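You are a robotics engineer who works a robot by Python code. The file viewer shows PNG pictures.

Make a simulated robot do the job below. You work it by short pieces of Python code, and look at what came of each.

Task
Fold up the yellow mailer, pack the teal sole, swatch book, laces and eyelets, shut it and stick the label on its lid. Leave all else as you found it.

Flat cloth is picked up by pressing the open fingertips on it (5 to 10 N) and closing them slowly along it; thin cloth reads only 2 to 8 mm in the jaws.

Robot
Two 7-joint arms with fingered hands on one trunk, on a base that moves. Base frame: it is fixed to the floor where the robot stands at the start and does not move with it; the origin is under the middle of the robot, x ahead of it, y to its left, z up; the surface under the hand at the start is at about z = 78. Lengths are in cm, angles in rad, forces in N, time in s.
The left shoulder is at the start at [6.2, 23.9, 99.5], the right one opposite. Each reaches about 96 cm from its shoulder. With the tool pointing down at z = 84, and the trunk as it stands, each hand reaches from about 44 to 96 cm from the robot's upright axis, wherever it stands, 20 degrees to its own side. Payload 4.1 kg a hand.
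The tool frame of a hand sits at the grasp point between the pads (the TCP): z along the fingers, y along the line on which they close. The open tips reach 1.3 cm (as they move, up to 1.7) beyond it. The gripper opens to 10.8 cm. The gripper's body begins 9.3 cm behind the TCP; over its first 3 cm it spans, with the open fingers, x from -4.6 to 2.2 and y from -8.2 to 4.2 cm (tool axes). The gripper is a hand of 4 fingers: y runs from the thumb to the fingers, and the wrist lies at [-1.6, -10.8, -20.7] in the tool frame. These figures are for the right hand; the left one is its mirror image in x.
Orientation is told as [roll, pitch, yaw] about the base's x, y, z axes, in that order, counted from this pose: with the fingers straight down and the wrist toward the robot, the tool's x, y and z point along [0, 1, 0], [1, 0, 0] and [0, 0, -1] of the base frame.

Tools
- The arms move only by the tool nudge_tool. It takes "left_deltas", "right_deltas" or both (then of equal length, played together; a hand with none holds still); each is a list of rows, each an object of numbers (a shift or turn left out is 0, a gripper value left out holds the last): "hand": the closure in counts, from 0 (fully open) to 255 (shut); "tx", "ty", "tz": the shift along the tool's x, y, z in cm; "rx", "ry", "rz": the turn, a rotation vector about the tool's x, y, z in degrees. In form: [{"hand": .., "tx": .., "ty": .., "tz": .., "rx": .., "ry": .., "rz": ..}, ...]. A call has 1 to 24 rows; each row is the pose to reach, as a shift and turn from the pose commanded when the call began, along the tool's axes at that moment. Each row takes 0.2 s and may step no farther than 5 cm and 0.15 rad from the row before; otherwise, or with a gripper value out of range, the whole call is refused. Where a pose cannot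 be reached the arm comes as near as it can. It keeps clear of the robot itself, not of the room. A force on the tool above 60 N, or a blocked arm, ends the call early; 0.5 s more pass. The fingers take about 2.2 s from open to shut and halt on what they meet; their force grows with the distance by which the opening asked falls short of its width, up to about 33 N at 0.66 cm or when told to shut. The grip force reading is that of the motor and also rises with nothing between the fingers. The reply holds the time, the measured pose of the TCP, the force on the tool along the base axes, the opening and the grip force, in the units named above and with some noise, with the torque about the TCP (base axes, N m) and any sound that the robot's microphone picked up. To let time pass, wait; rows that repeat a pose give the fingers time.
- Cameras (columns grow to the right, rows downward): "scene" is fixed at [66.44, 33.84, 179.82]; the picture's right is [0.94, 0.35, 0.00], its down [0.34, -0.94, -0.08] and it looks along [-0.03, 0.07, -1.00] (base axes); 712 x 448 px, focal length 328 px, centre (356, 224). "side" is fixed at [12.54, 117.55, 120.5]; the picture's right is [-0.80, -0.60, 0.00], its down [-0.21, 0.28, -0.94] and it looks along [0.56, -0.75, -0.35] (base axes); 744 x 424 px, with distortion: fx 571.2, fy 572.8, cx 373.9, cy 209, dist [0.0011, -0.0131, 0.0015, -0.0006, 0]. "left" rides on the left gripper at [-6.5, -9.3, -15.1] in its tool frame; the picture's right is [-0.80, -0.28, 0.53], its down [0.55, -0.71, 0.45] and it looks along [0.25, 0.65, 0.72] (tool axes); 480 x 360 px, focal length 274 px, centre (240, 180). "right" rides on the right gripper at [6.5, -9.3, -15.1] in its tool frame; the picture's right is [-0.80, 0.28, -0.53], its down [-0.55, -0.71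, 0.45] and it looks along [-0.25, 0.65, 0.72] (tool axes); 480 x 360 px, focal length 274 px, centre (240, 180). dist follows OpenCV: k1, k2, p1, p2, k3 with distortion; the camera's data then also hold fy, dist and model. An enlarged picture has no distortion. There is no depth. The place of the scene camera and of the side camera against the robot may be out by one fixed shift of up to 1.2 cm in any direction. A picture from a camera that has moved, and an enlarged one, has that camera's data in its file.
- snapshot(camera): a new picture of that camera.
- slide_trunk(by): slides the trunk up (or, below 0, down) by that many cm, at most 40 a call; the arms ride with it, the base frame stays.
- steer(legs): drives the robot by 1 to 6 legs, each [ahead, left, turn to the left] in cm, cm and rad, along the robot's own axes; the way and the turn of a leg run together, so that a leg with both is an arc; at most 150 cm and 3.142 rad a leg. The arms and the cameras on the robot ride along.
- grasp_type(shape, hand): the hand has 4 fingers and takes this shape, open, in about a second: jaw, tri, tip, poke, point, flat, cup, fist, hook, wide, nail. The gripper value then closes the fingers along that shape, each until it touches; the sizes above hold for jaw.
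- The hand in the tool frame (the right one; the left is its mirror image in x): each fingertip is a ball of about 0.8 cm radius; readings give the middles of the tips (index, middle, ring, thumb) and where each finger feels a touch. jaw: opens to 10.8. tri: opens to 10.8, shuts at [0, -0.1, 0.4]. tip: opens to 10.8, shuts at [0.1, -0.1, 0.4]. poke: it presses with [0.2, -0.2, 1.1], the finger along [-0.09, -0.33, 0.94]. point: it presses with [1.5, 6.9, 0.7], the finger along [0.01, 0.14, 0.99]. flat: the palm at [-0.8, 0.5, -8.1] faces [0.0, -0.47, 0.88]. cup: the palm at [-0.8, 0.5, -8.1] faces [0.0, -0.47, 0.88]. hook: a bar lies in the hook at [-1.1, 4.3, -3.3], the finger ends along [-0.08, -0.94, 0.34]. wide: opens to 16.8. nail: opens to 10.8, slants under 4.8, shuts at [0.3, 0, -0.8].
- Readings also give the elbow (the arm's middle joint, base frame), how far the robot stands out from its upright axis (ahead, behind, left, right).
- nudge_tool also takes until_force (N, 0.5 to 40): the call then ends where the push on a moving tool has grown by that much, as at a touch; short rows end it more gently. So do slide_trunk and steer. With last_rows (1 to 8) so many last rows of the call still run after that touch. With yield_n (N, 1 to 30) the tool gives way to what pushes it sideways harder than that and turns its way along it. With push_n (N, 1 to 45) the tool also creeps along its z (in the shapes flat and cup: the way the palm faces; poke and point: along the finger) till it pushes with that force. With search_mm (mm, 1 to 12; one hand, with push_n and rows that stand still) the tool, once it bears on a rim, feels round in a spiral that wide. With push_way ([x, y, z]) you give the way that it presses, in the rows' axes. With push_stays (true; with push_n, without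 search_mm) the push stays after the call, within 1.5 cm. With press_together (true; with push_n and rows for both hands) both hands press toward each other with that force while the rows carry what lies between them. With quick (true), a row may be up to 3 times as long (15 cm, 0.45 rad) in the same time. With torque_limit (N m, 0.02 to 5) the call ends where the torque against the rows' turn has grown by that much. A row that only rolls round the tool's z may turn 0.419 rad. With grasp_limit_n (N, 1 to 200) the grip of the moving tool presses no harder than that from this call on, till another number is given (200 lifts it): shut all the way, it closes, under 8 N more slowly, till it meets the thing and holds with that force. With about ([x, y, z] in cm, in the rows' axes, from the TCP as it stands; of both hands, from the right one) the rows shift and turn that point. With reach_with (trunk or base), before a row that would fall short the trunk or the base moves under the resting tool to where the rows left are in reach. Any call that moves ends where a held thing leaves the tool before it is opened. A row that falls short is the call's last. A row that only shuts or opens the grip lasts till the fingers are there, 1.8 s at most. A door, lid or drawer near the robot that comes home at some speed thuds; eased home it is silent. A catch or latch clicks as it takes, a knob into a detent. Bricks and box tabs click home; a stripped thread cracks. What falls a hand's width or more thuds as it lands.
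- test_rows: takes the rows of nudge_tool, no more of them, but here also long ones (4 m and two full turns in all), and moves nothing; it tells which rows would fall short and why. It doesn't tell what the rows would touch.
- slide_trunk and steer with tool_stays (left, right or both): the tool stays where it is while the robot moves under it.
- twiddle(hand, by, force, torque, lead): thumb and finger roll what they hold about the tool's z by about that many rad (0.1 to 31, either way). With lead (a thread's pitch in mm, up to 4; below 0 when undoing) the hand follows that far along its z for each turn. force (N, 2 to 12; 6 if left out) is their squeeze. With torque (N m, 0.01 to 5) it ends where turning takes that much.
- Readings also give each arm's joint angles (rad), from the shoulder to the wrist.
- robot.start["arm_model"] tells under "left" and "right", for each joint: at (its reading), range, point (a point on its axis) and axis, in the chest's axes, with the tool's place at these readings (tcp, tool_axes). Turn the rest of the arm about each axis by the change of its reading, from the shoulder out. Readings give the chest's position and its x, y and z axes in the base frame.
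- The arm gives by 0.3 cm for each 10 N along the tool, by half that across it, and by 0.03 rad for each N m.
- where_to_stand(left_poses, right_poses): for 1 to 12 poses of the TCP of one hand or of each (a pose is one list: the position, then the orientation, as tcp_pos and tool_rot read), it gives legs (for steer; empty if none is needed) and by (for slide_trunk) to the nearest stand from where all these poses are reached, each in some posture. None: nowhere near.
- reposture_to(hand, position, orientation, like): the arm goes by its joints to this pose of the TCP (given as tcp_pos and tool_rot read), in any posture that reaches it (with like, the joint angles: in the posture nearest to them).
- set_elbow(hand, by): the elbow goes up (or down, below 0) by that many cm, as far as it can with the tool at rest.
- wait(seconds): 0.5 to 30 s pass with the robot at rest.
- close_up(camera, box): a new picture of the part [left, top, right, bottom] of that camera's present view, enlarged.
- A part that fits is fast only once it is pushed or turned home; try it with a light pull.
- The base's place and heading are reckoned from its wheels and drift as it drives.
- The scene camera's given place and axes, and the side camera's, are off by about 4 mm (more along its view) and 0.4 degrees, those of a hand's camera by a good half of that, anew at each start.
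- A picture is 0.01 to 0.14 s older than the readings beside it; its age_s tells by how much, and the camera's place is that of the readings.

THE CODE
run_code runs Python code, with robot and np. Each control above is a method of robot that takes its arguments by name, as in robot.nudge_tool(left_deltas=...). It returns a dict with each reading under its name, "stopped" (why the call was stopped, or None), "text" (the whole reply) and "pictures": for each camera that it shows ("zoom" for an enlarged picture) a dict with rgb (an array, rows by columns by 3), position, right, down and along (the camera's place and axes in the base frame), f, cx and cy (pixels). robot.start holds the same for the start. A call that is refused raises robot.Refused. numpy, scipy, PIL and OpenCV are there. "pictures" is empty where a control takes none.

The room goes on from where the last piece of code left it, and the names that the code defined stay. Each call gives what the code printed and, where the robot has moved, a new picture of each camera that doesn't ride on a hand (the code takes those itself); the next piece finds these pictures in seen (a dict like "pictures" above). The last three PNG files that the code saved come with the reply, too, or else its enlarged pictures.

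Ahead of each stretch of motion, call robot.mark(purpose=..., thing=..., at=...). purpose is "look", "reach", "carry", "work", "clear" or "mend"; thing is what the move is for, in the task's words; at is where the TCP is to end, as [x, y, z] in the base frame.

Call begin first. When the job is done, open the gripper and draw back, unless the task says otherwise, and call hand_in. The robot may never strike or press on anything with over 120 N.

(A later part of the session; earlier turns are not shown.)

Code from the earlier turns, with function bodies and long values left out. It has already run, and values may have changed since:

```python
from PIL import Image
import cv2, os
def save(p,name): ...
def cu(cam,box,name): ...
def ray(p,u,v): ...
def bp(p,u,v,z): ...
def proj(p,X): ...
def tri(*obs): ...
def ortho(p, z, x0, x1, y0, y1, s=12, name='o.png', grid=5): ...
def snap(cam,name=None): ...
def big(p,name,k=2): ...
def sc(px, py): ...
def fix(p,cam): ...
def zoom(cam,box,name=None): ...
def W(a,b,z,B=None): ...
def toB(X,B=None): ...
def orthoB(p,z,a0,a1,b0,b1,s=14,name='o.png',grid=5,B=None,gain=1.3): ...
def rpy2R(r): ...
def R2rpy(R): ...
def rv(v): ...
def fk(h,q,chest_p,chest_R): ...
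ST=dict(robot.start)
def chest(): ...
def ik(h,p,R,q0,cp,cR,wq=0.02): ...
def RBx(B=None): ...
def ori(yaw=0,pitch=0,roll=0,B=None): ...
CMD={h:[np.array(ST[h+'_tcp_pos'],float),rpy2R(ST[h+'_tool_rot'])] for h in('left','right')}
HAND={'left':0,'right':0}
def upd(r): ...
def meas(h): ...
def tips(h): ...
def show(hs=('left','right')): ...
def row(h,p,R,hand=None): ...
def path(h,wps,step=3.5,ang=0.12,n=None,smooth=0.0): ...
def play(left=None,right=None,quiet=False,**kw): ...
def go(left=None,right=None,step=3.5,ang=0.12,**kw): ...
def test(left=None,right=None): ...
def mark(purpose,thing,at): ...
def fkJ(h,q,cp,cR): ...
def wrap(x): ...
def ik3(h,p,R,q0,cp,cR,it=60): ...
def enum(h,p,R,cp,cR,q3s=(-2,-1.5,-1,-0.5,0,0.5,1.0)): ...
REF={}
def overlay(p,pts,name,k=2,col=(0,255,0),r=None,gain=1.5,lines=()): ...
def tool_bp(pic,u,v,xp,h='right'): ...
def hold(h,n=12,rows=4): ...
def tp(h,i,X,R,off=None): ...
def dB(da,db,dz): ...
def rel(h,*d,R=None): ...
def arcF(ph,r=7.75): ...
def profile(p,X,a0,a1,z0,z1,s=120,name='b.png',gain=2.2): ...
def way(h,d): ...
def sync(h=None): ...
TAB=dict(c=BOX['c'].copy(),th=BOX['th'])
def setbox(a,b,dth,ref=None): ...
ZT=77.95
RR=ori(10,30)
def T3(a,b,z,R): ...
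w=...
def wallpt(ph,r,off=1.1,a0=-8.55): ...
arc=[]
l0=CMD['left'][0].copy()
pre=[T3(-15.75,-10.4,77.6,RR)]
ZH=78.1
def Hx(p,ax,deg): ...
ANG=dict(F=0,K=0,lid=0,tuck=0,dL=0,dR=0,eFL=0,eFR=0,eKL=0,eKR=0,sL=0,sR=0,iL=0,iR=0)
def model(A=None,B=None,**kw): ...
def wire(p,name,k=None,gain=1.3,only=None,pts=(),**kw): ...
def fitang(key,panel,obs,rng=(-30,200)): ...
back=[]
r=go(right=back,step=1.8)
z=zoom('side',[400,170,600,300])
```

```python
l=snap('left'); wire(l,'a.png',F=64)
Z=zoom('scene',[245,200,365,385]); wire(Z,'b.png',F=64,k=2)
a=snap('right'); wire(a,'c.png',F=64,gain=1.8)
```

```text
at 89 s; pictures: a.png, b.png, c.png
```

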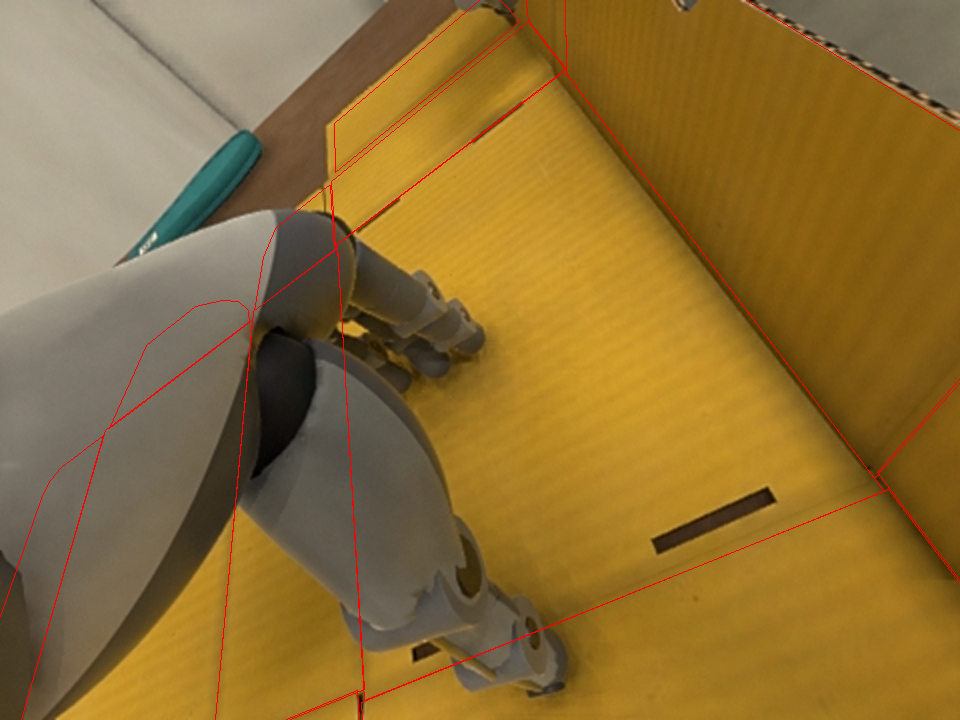

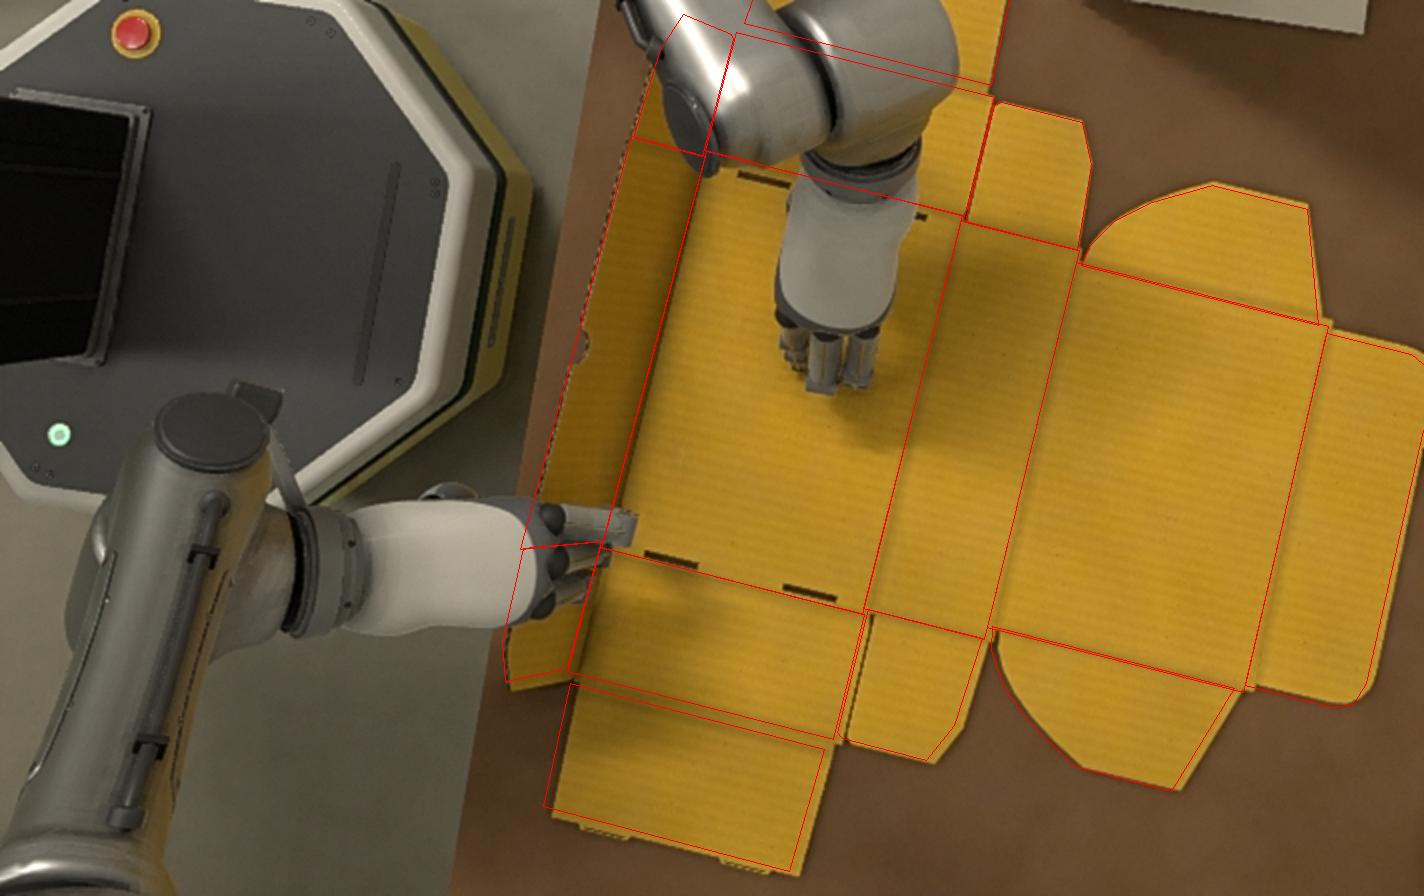

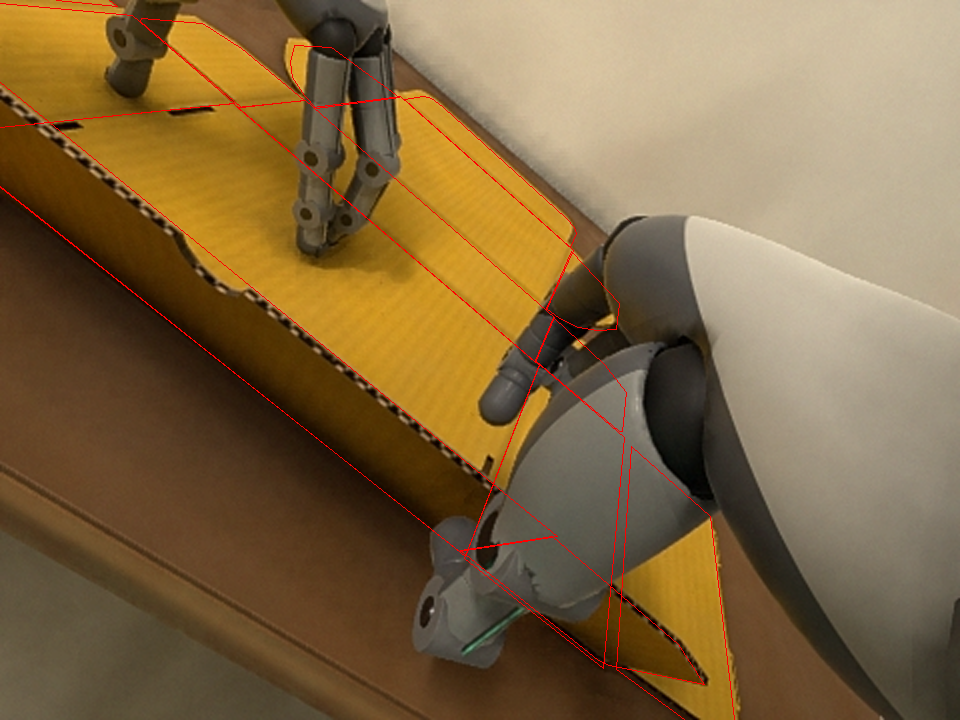

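```python
def wallpt(ph,r,off=1.1,a0=-8.3):
    ph=np.radians(ph); return a0-r*np.cos(ph)-off*np.sin(ph), ZT+0.15+r*np.sin(ph)-off*np.cos(ph)
arc=[]
for ph in range(70,151,10):
    a,zz=wallpt(ph,6.3,1.05); arc.append(T3(a,-10.0,zz,ori(10,np.interp(ph,[70,130],[15,5]))))
mark('work','yellow mailer (set the front crease)',arc[-1][0])
r=go(right=arc,step=1.6)
z=zoom('side',[400,170,600,300]); wire(z,'a.png',F=150,only=['F','eFL'])
back=[]
for ph,b_ in((135,-10),(120,-9.8),(105,-9),(90,-7.5),(78,-5.5)):
    a,zz=wallpt(ph,6.3,1.05); back.append(T3(a,b_,zz,ori(np.interp(ph,[78,135],[6,10]),3)))
mark('clear','yellow mailer (front wall)',back[-1][0])
r=go(right=back,step=2.0)
z=zoom('side',[400,170,600,300]); wire(z,'b.png',F=90,only=['F','eFL','base'])
```

```text
t 91.5 stopped: None
right box [-0.92 -9.35 82.19] cmd [-0.61 -9.45 81.55] F(box) [-11.8  -1.   12.6] w 4.16 grip 0.0 q [ 1.94  0.58 -2.22  1.82 -2.34  0.75 -1.06] elb [-17. -30. 131.]
   tips [[1.51, -8.85, 83.2], [-1.55, -10.43, 87.27], [-1.71, -12.19, 88.11], [-4.12, -10.13, 82.81]]
   > left_still pressing with: 20
   > left_touch: [-, [0.84, 6.38, 1.2], -, [0.37, -6.37, 0.97]]
   > right_touch: [-, -, -, [-0.71, -2.81, -0.07]]
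   > right joints allow a turn about the tool's z of: [5.585, -2.269]
t 93.8 stopped: None
right box [-7.86 -5.27 83.34] cmd [-7.87 -5.15 83.34] F(box) [-0.1 -0.3  0.3] w 3.7 grip 0.0 q [ 1.98  0.5  -2.12  1.96 -2.24  0.96 -0.93] elb [-17. -27. 132.]
   tips [[-5.37, -4.93, 84.29], [-8.45, -6.3, 88.44], [-8.7, -8.03, 89.29], [-10.59, -5.59, 84.09]]
   > left_still pressing with: 20
   > left_touch: [-, [0.88, 6.37, 1.22], -, [0.34, -6.41, 1.02]]
   > right joints allow a turn about the tool's z of: [6.283, -2.618]
at 95 s; pictures: scene, side, a.png, b.png
```

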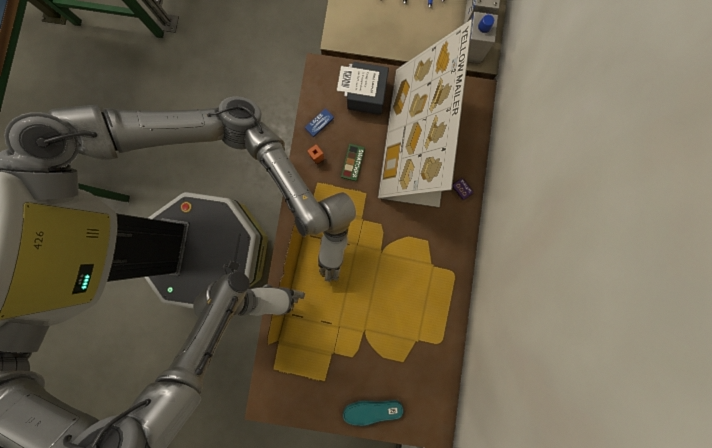

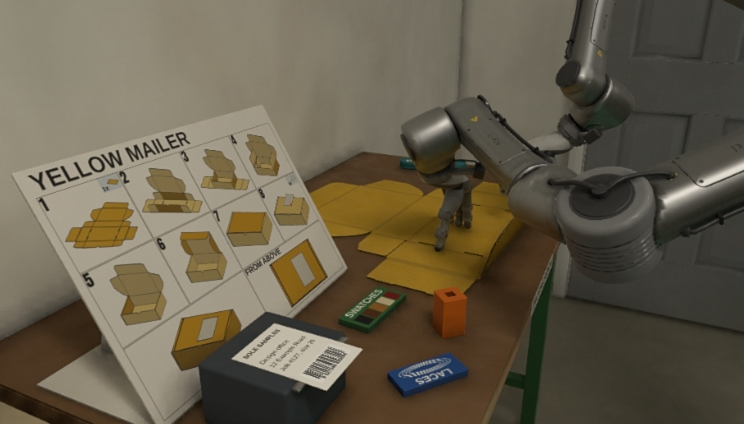

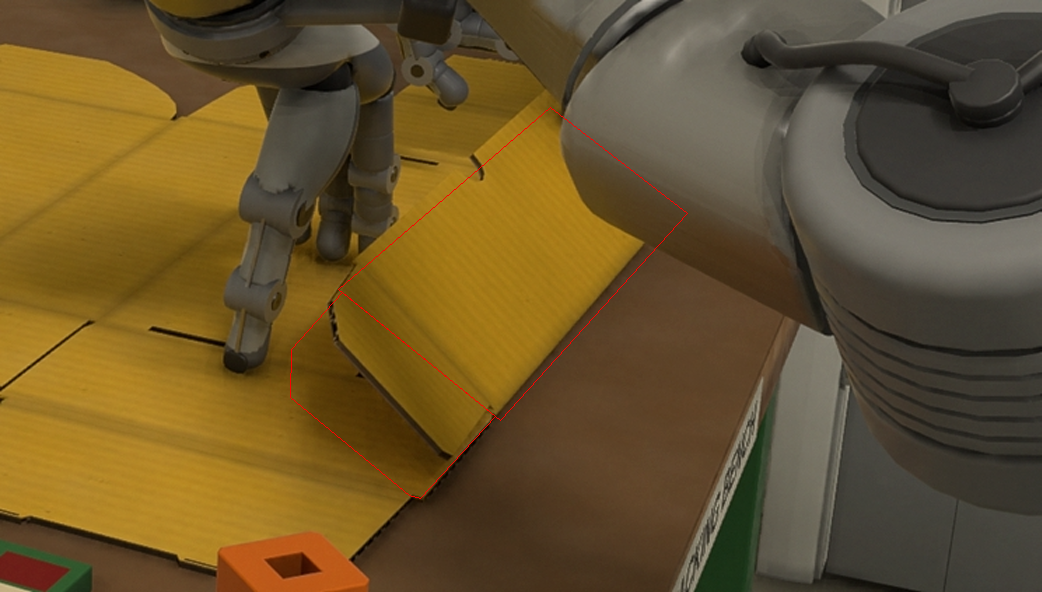

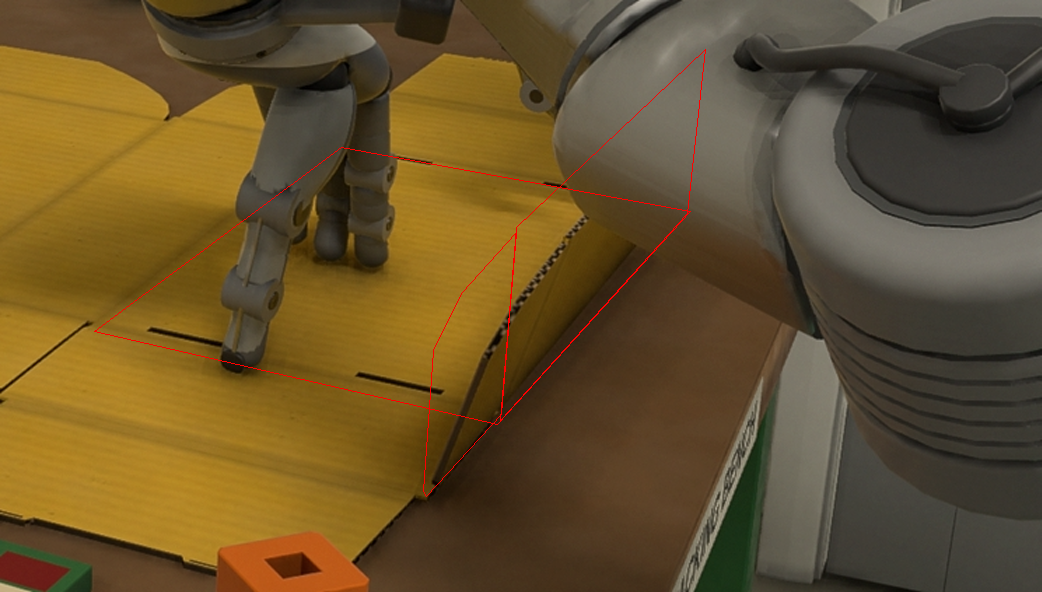

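```python
wire(z,'a.png',F=77,only=['F','eFL','base'])
Z=zoom('scene',[245,200,365,385]); wire(Z,'b.png',F=77,k=2)
l=snap('left'); wire(l,'c.png',F=77)
```

```text
at 98 s; pictures: a.png, b.png, c.png
```

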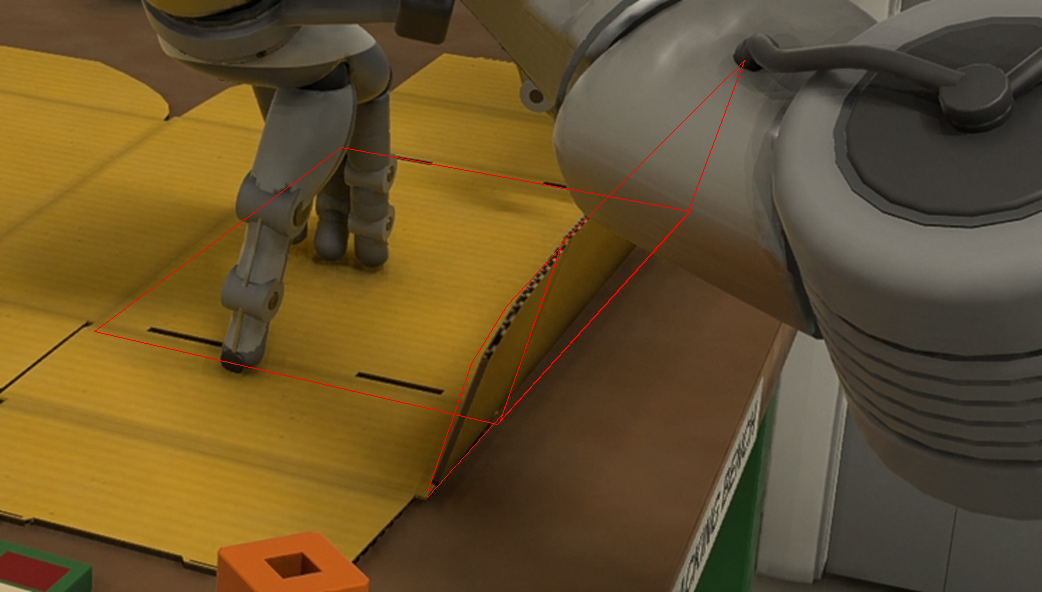

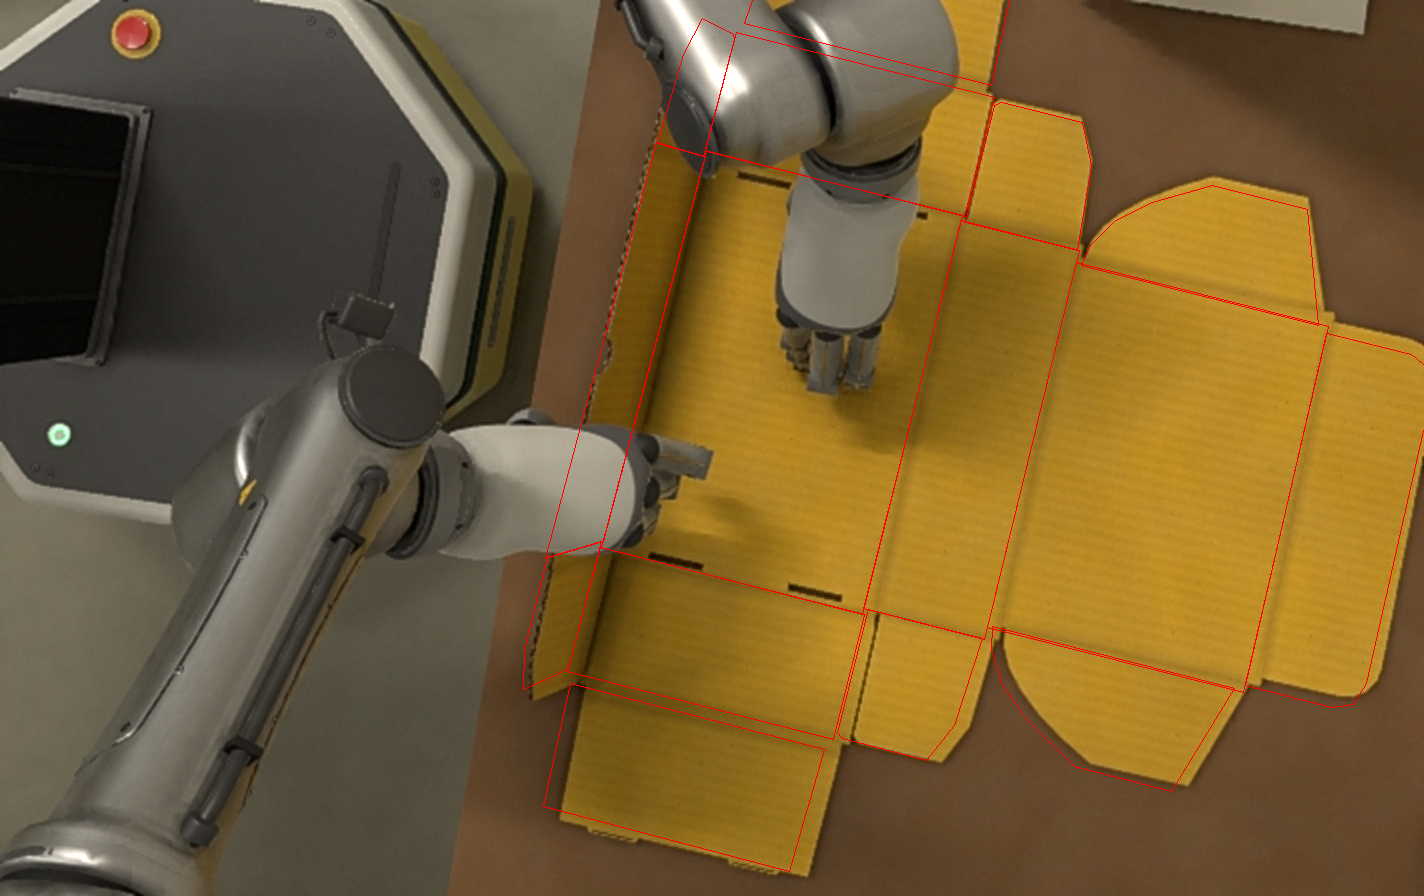

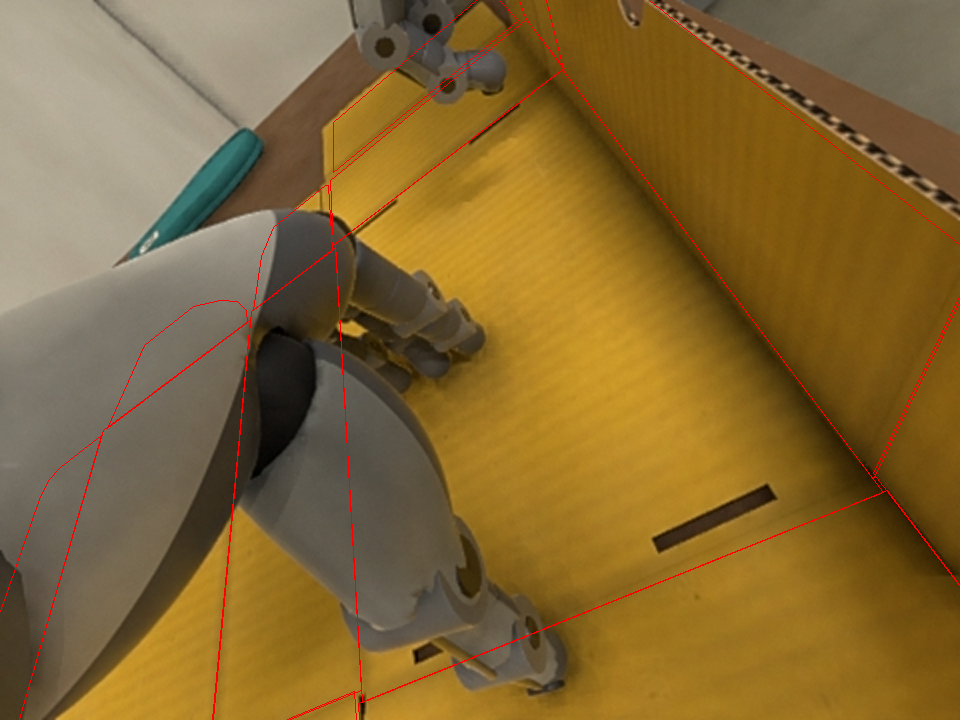

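```python
def fitslots(p,which=((1,1),(1,-1),(-1,1),(-1,-1)),z=78.2,name='s.png',apply=True):
    s=20; im=orthoB(p,z,-11,11,-16,16,s=s,name=None,grid=0,gain=1.0).astype(float); g=im[...,0]+im[...,1]
    src=[];dst=[]
    for sa,sb in which:
        a0,b0=4.48*sa,12.22*sb; r0=int((11-a0)*s);c0=int((16-b0)*s)
        sub=g[r0-56:r0+56,c0-22:c0+22]; bg=cv2.medianBlur(np.clip(sub/2,0,255).astype(np.uint8),31).astype(float)*2
        m=(sub<0.68*bg).astype(np.uint8); n,lab,st,cen=cv2.connectedComponentsWithStats(m)
        if n<2: print('slot',sa,sb,'none'); continue
        i=1+np.argmax(st[1:,4]); a=11-(r0-56+cen[i][1]+.5)/s; b=16-(c0-22+cen[i][0]+.5)/s; L=st[i,3]/s
        print('slot',sa,sb,np.round([a-a0,b-b0],2),'len',L,'w',st[i,2]/s)
        if abs(L-3.45)<0.5 and st[i,2]/s<0.95: src.append([a0,b0]);dst.append([a,b])
    Image.fromarray(im.astype(np.uint8)).save(name)
    if len(src)>=2 and apply:
        S=np.array(src);D=np.array(dst); s0=S-S.mean(0);d0=D-D.mean(0)
        th=np.arctan2(np.sum(s0[:,0]*d0[:,1]-s0[:,1]*d0[:,0]),np.sum(s0*d0)); Rm=rv([0,0,th])[:2,:2]; t=D.mean(0)-Rm@S.mean(0)
        setbox(t[0],t[1],np.degrees(th))
fitslots(Z)
ANG['F']=75
def WT(a,b,z): return W(a,b,z,TAB)
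def oriT(y=0,p=0,r=0): return ori(y,p,r,TAB)
PIN=np.array([0.2,0,-0.8])
def pinchpose(X,R): return (np.array(X)-R@PIN,R)
P1=pinchpose(W(-8.45-5.9*np.cos(np.radians(80)),-2.5,ZH+5.9*np.sin(np.radians(80))),ori(3,8))
print(np.round(toB(P1[0],TAB),2))
lift=[pinchpose(WT(-11.5,-1.5,89),oriT(0,2)),pinchpose(WT(-16.6,-5.1,96.9),oriT(3,-10))]
low=[pinchpose(WT(-19.3,-5.1,90),oriT(3,-3)),pinchpose(WT(-20.5,-5.1,84),oriT(3,3))]
test(right=[P1]+lift+low)
```

```text
slot 1 1 [1.44 0.03] len 0.7 w 0.5
slot 1 -1 [ 0.71 -0.03] len 3.45 w 0.5
slot -1 1 [ 0.07 -0.27] len 3.45 w 0.5
slot -1 -1 [ 0.74 -0.29] len 3.5 w 0.5
BOX in table frame [-1.16  1.12] -4.06
[-10.68  -0.91  83.12]
every row is in reach
right fingertips at the last pose, as now bent (base frame): [[44.1, 13.0, 84.2], [41.2, 11.2, 88.3], [41.2, 9.4, 89.2], [39.0, 11.5, 84.0]]
at 101 s; pictures: scene, side, s.png
```

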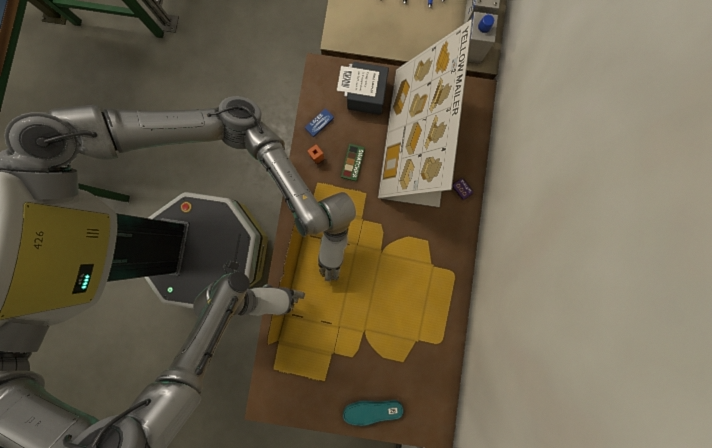

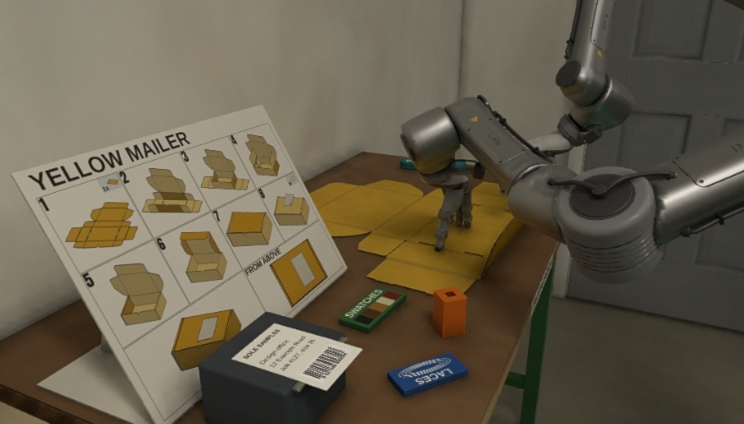

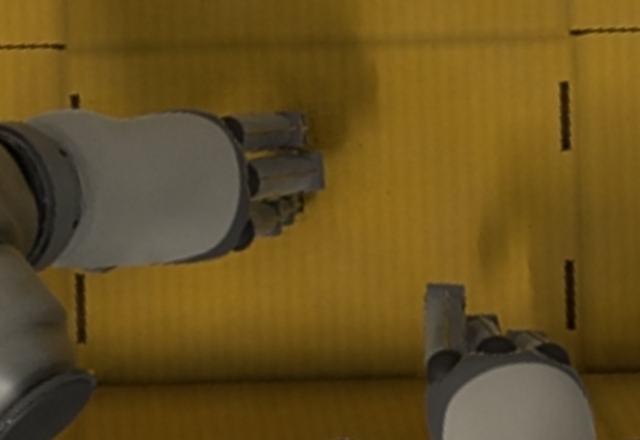

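```python
mark('reach','yellow mailer (pinch the front wall)',P1[0])
r=play(right=path('right',[(P1[0],P1[1],205)],step=0.9)+[(P1[0],P1[1],255)],grasp_limit_n=14)
sync('left')
Lw=[(W(1,9,84),None),(WT(3,22,94),oriT(-90,6)),(WT(3.5,29,95),oriT(-90,10))]
mark('reach','yellow mailer (back wall)',Lw[-1][0])
r=go(left=Lw,step=4)
r=robot.grasp_type(shape='flat',hand='left'); upd(r); show(); print(ST['left_fingertips'])
z=zoom('side',[300,90,600,260],'a.png'); snap('left','b.png'); snap('right','c.png');
```

```text
t 104.1 stopped: None
right box [-9.54 -2.8  83.12] cmd [-9.35 -2.69 83.12] F(box) [ 0.2 -0.7 -0.7] w 0.09 grip 14.2 q [ 1.96  0.42 -2.08  1.98 -2.31  1.11 -0.8 ] elb [-18. -23. 130.]
   tips [[-9.38, -2.38, 84.05], [-10.74, -3.75, 88.43], [-11.02, -5.55, 89.25], [-10.75, -2.68, 83.87]]
   > left_still pressing with: 20
   > left_touch: [-, [0.88, 6.39, 1.36], -, [0.37, -6.44, 0.88]]
   > right_touch: [[0.3, -0.17, -0.68], -, -, [0.08, -0.5, -0.95]]
   > right joints allow a turn about the tool's z of: [4.887, -2.793]
t 107.3 stopped: None
left box [ 2.84 27.55 95.43] cmd [ 2.67 28.14 95.  ] F(box) [0.4 0.1 0.3] w 10.59 grip 0.0 q [ 1.    0.87 -0.44  1.32  1.85 -1.62 -1.  ] elb [-30.  44. 106.]
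   tips [[2.31, 21.45, 95.91], [4.28, 21.43, 95.92], [6.04, 21.67, 96.32], [3.11, 33.59, 94.4]]
   > right_touch: [[0.74, -0.18, -0.61], -, -, [0.12, -0.54, -0.84]]
   > left joints allow a turn about the tool's z of: [1.047, -3.84]
t 108.2 stopped: None
left box [ 2.88 27.53 95.42] cmd [ 2.67 28.14 95.  ] F(box) [-0.7  0.5  0.3] w 0.02 grip 0.1 q [ 1.    0.87 -0.44  1.32  1.85 -1.62 -1.  ] elb [-30.  44. 106.]
   tips [[2.26, 17.61, 99.39], [4.82, 16.88, 98.72], [7.04, 18.13, 98.96], [1.82, 22.77, 98.94]]
right box [-9.49 -2.78 83.13] cmd [-9.35 -2.69 83.12] F(box) [-0.6  1.1  1.4] w 0.04 grip 14.4 q [ 1.96  0.42 -2.08  1.99 -2.31  1.11 -0.8 ] elb [-18. -23. 130.]
   tips [[-9.27, -2.26, 83.96], [-10.63, -3.72, 89.28], [-10.95, -5.55, 90.14], [-10.71, -2.66, 83.88]]
   > right_touch: [[0.51, -0.27, -0.7], -, -, [0.11, -0.47, -0.89]]
[[-1.31, 10.34, -2.44], [1.2, 11.13, -1.67], [3.5, 10.08, -2.09], [-1.4, 5.16, -2.77]]
at 108 s; pictures: scene, side, a.png, b.png, c.png
```

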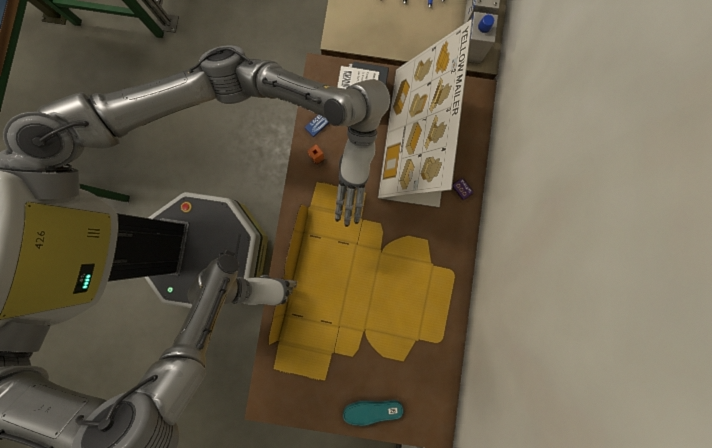

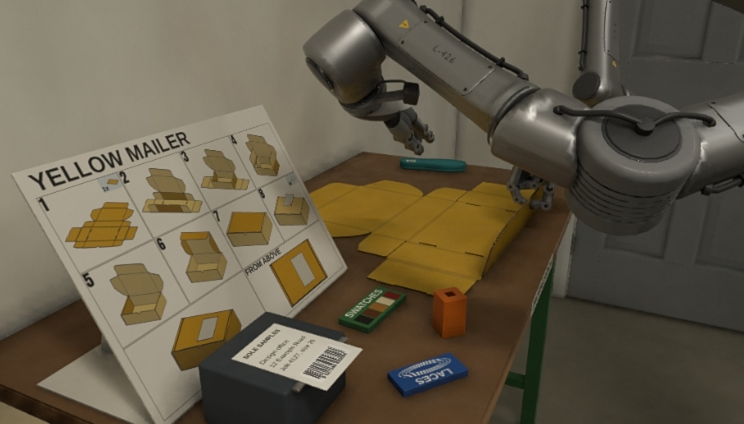

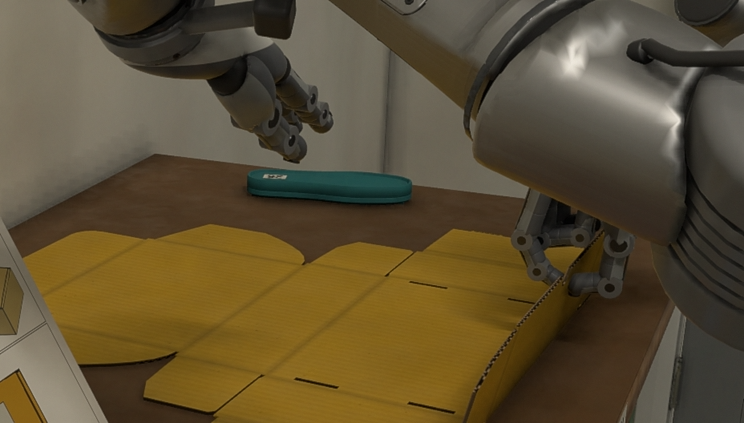

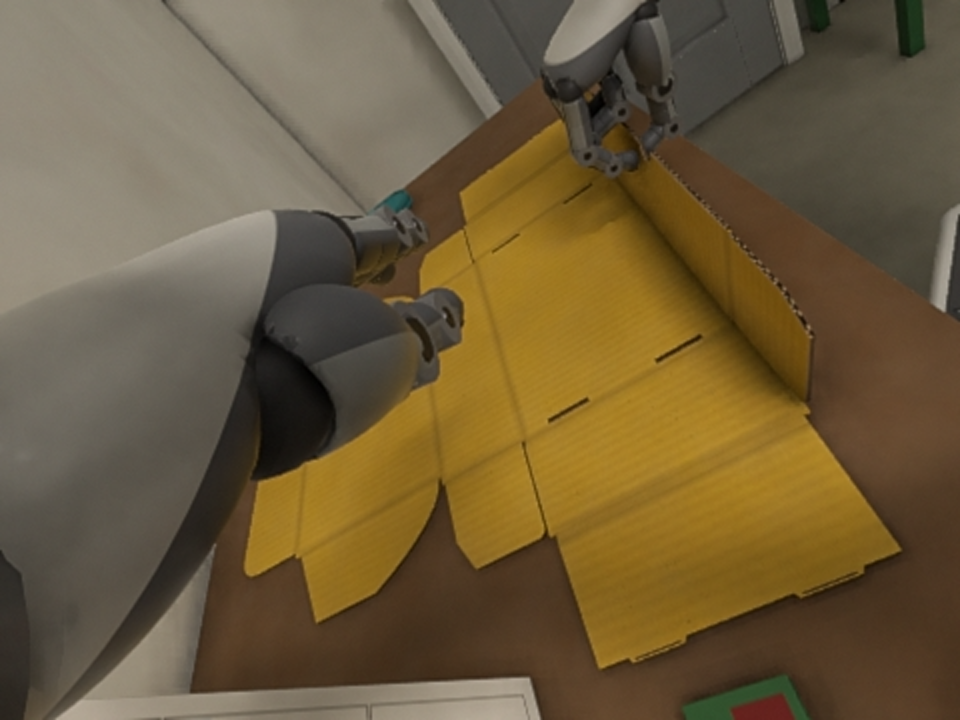

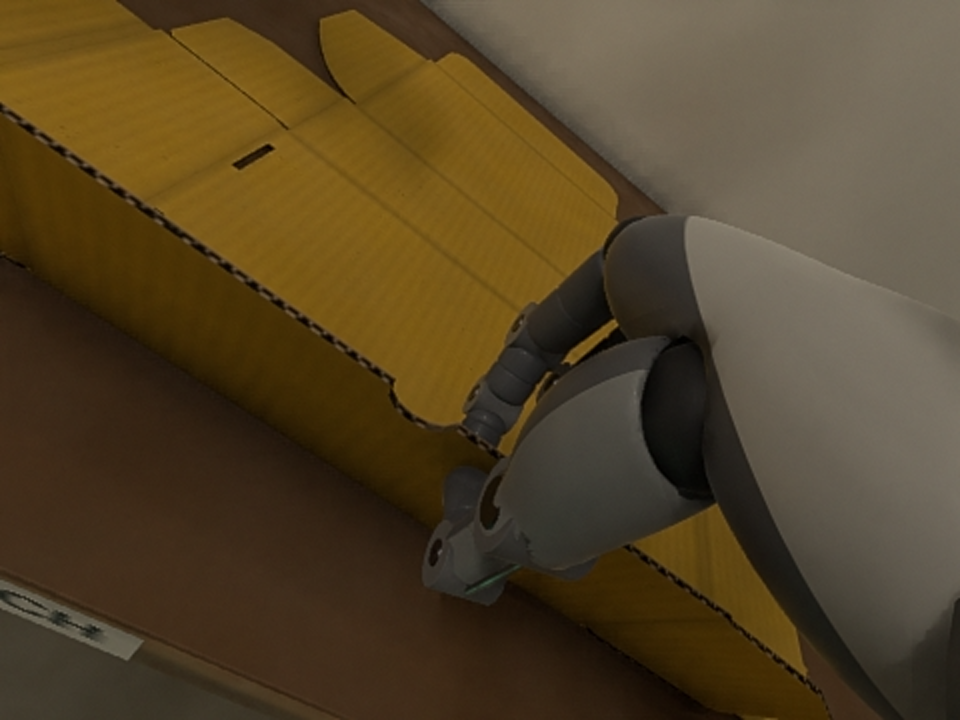

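```python
def sync0(h): CMD[h]=list(meas(h))
sync0('left'); HAND['left']=0
lift=[pinchpose(WT(-11.3,-1.3,88),oriT(-1,3)),pinchpose(WT(-13.2,-2.8,94),oriT(1,-6)),pinchpose(WT(-15.9,-4.2,98.9),oriT(3,-13))]
mark('carry','yellow mailer (tilt it up)',lift[-1][0])
r=go(right=lift,step=1.5)
z=zoom('side',[300,90,600,300],'a.png'); l=snap('left','b.png'); Z=zoom('scene',[220,170,460,400],'c.png')
```

```text
t 111.2 stopped: None
right box [-14.52  -6.58  98.05] cmd [-14.48  -6.57  98.12] F(box) [-0.  -0.1 -0.7] w 0.0 grip 13.7 q [ 2.22  0.81 -2.07  2.01 -1.52  0.85 -1.64] elb [-25. -35. 141.]
   tips [[-14.05, -6.09, 98.78], [-13.32, -7.28, 104.22], [-13.18, -9.09, 105.18], [-15.4, -6.49, 99.18]]
   > right_touch: [[0.11, -0.19, -0.5], -, -, [0.21, -0.52, -1.02]]
   > right joints allow a turn about the tool's z of: [5.236, -0.873]
at 111 s; pictures: scene, side, a.png, b.png, c.png
```

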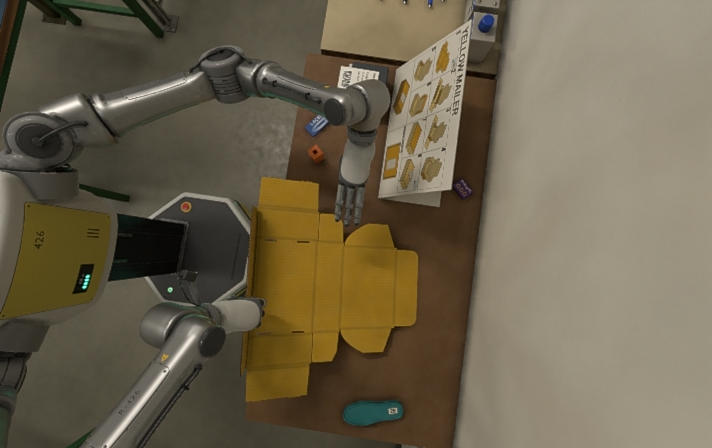

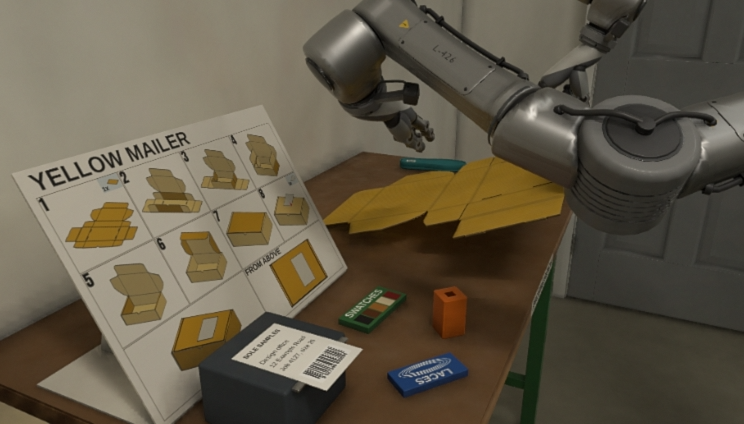

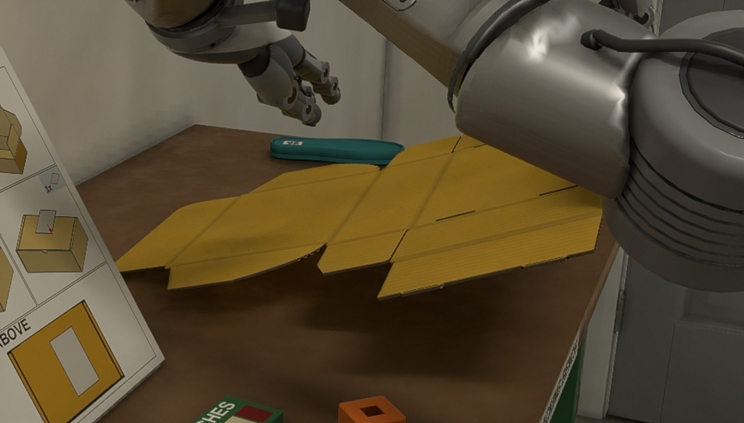

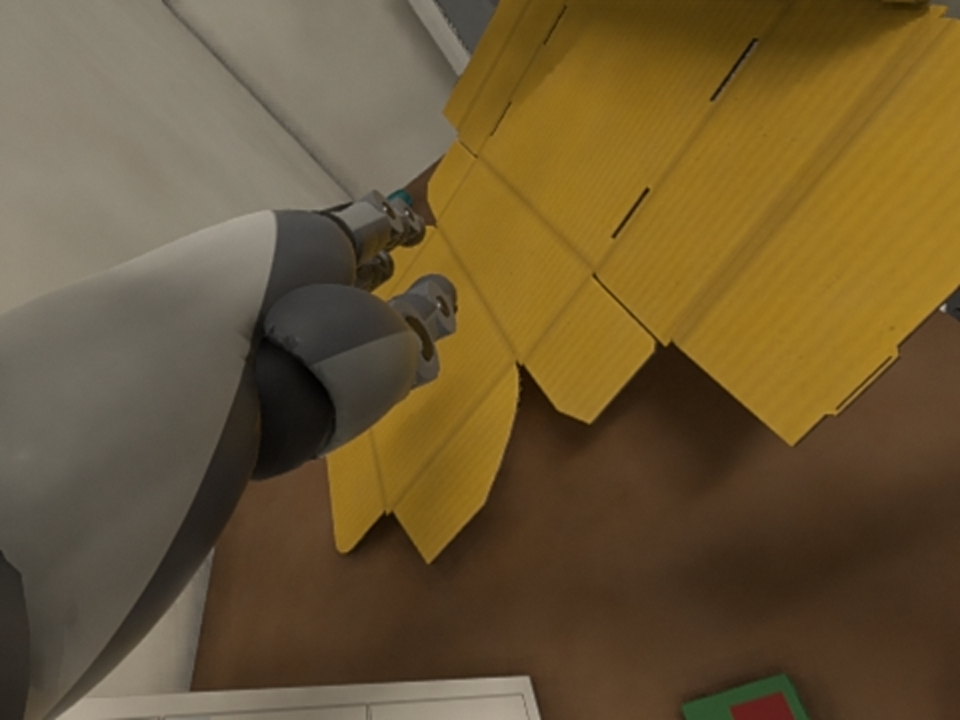

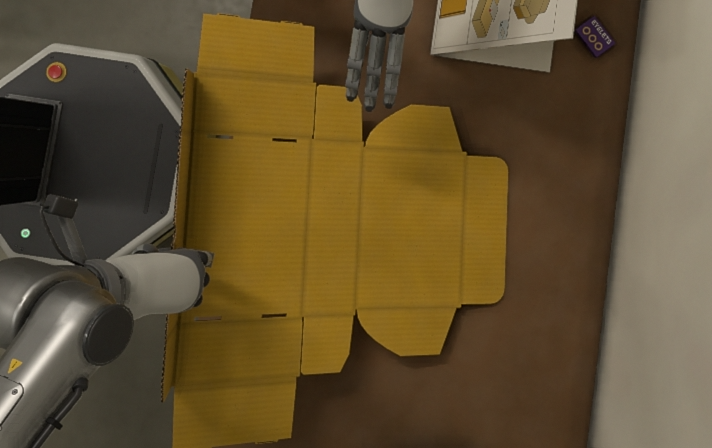

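```python
def T_(X): return np.round(toB(np.asarray(X),TAB),2)
pts={'cutBL':[(Z,313,140),(l,595/2,275/2),(z,406,230)],'lidL':[(Z,364,147),(l,520/2,362/2),(z,326,244)],
'ear':[(Z,350,87),(l,590/2,423/2),(z,323,273)],'flap':[(Z,314,26),(l,793/2,445/2),(z,379,297)],'dust':[(Z,450,106),(l,430/2,563/2),(z,169,289)],
'cutBR':[(Z,303,318),(l,477/2,157/2)],'lidR':[(Z,355,310),(l,436/2,225/2),(z,382,166)],'slotFLf':[(Z,209,136),(l,756/2,40/2)]}
for k,o in pts.items():
    X,e=tri(*o); print(k,T_(X),e)
print(T_(bp(Z,508,170,78.1)),T_(bp(Z,505,290,78.1)))
r=robot.wait(seconds=0.5) if False else None
print(T_(tips('left')),T_(tips('right')))
```

```text
cutBL [-2.84 12.33 86.88] [array([-0.2, -0.8]), array([-2.8,  0.9]), array([3.4, 1.3])]
lidL [ 4.44 12.38 84.39] [array([-0.9, -0.5]), array([-2.6,  0.4]), array([1.9, 2.1])]
ear [ 1.49 20.91 85.4 ] [array([ 1.9, -0.5]), array([-0.3, -0.2]), array([3.6, 0.4])]
flap [-5.33 28.67 87.56] [array([-1. , -0.2]), array([-2. ,  1.5]), array([0.5, 0. ])]
dust [16.31 20.44 81.06] [array([-2.5,  0.6]), array([-2.6,  1. ]), array([-1. ,  1.6])]
cutBR [ -0.37 -12.93  86.98] [array([-1., -0.]), array([-0.6,  0.5])]
lidR [  6.81 -11.19  84.94] [array([-0.4, -0.2]), array([-1.1, -0.1]), array([0.8, 1.5])]
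slotFLf [-16.45  10.66  92.37] [array([-1.1, -0.5]), array([-1.5,  1.3])]
[27.44 12.16 78.1 ] [29.45 -6.38 78.1 ]
[[ 2.33 18.6  99.5 ]
 [ 4.82 17.67 98.72]
 [ 7.16 18.43 99.52]
 [ 2.24 23.7  99.31]] [[-15.61  -3.96  98.78]
 [-14.96  -5.21 104.22]
 [-14.95  -7.02 105.18]
 [-16.98  -4.27  99.18]]
at 111 s; pictures: none, as the robot has not moved
```

```python
setbox(-9.8,-0.9,5.6,TAB)
print(ST['left_fingertips'])
IL=np.array(ST['left_fingertips'][0])
def LI(a,b,z,R): return (W(a,b,z)-R@IL,R)
RL=ori(-90,16)
Lw=[LI(13.2,22.5,93,ori(-91,13)),LI(13.2,23.8,86,RL),LI(13.2,22.8,83.6,RL),LI(13.2,17,82.3,RL),LI(13.2,10.9,81.3,RL)]
test(left=Lw)
mark('reach','yellow mailer (under the back wall)',Lw[-1][0])
r=go(left=Lw[:3],step=2.5)
z=zoom('side',[300,90,600,300],'a.png'); l=snap('left','b.png')
```

```text
BOX in table frame [-9.8 -0.9] 5.6
[[-1.34, 10.33, -2.59], [1.17, 11.12, -1.71], [3.49, 10.48, -2.65], [-1.45, 5.26, -3.16]]
every row is in reach
left fingertips at the last pose, as now bent (base frame): [[60.4, 33.5, 81.1], [63.1, 33.3, 80.3], [65.0, 34.8, 81.1], [58.8, 38.3, 80.2]]
t 113.3 stopped: None
left box [14.31 32.35 78.43] cmd [14.54 32.02 78.26] F(box) [-0.2 -0.3  0.6] w 10.38 grip 0.1 q [ 0.71  0.82 -0.39  1.22  1.83 -1.44 -1.28] elb [-18.  51.  97.]
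   tips [[12.93, 23.09, 83.68], [15.44, 22.08, 83.04], [17.76, 22.94, 83.78], [12.84, 28.13, 82.88]]
   > right_touch: [[0.24, -0.16, -0.55], -, -, [0.15, -0.58, -0.97]]
   > left joints allow a turn about the tool's z of: [1.92, -3.84]
at 113 s; pictures: scene, side, a.png, b.png
```

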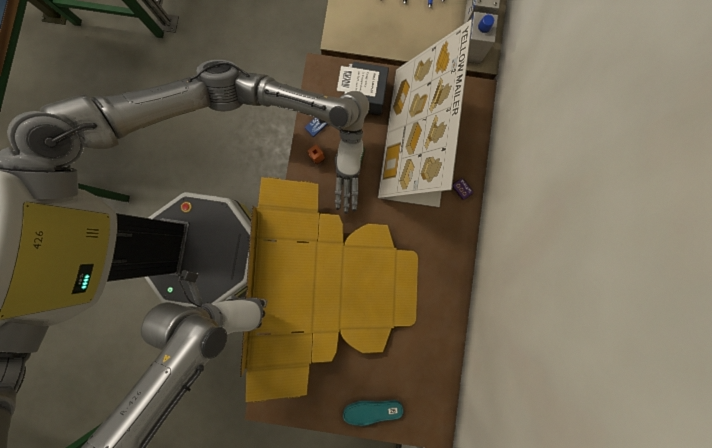

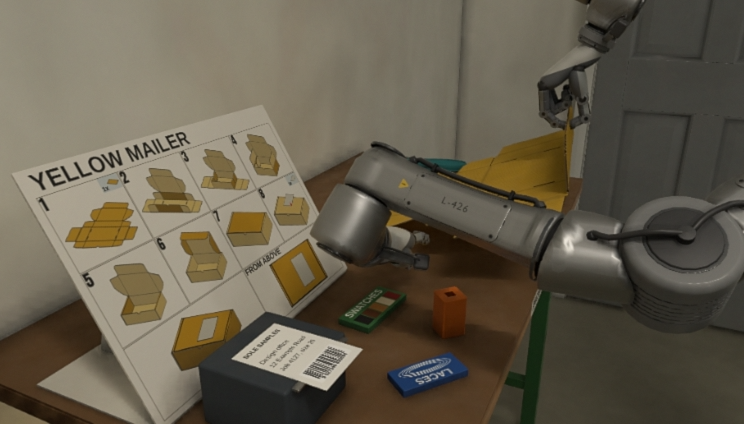

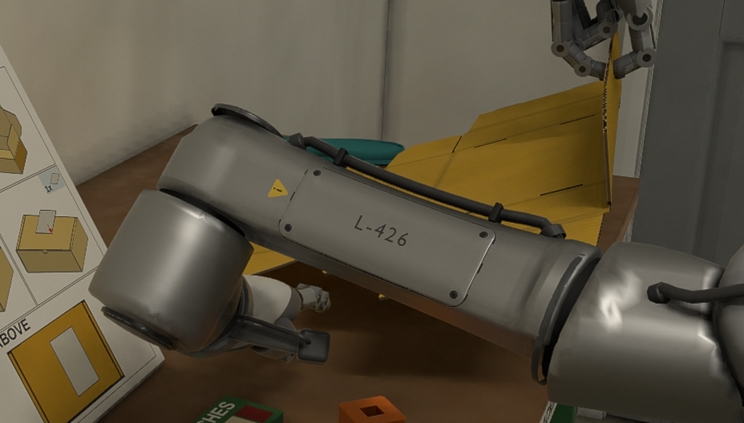

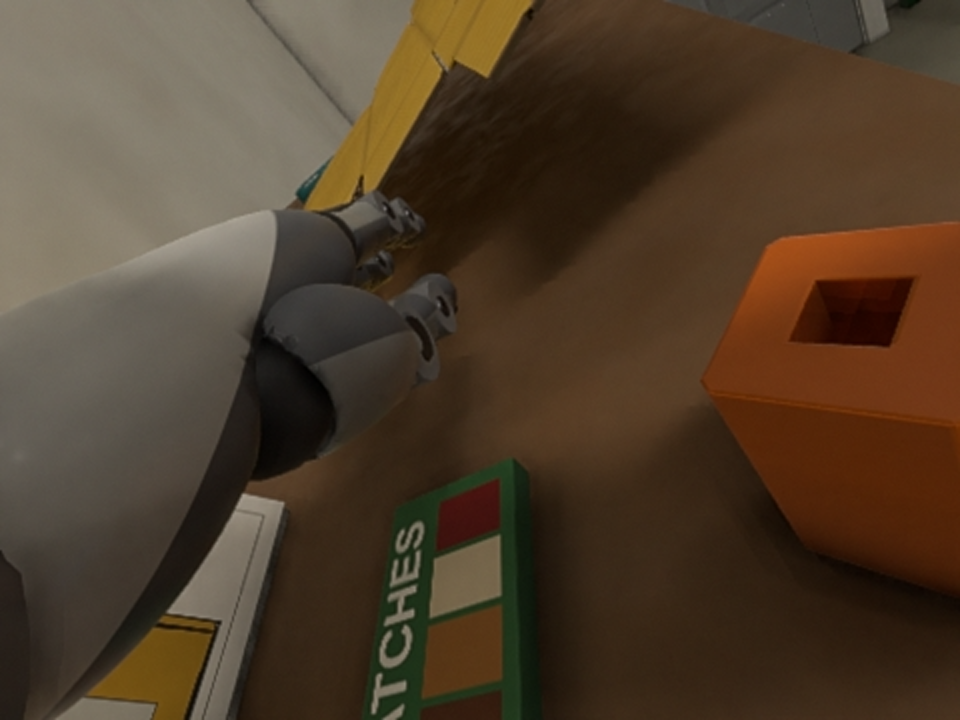

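```python
X,e=tri((l,855/2,312/2),(REF['items'],228,326),(REF['L'],732/2,220/2)); print('orange top',T_(X),e)
CAML=np.array([-6.5,-9.3,-15.1]); WRL=np.array([1.6,-10.8,-20.7])
for w_ in Lw[2:]: print('cam',T_(w_[0]+w_[1]@CAML),'wrist',T_(w_[0]+w_[1]@WRL))
if X[2]<85.2:
    r=go(left=Lw[3:],step=1.5,until_force=6)
    z=zoom('side',[300,90,600,300],'a.png'); l=snap('left','b.png'); Z=zoom('scene',[220,170,460,400],'c.png')
```

```text
orange top [-8.3  38.62 83.8 ] [array([-9.4, -2.5]), array([-0.7, -0.1]), array([-0.5,  1.3])]
cam [-6.2  44.79 90.21] wrist [ 1.57 48.55 95.18]
cam [-5.64 39.01 88.91] wrist [ 2.13 42.78 93.88]
cam [-5.04 32.94 87.91] wrist [ 2.73 36.71 92.88]
t 118.7 stopped: None
left box [14.25 20.49 75.69] cmd [14.54 20.12 75.96] F(box) [ 1.   0.8 -0.7] w 10.38 grip 0.1 q [ 0.73  0.69 -0.5   1.32  1.72 -1.28 -1.12] elb [-17.  47.  94.]
   tips [[12.91, 11.25, 80.98], [15.44, 10.15, 80.36], [17.74, 11.11, 81.06], [12.81, 16.28, 80.16]]
   > left_touch: [-, [0.61, 4.74, -8.49], -, -]
   > right_touch: [[0.28, -0.2, -0.77], -, -, [0.1, -0.48, -0.91]]
   > left joints allow a turn about the tool's z of: [2.094, -2.793]
at 119 s; pictures: scene, side, a.png, b.png, c.png
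```

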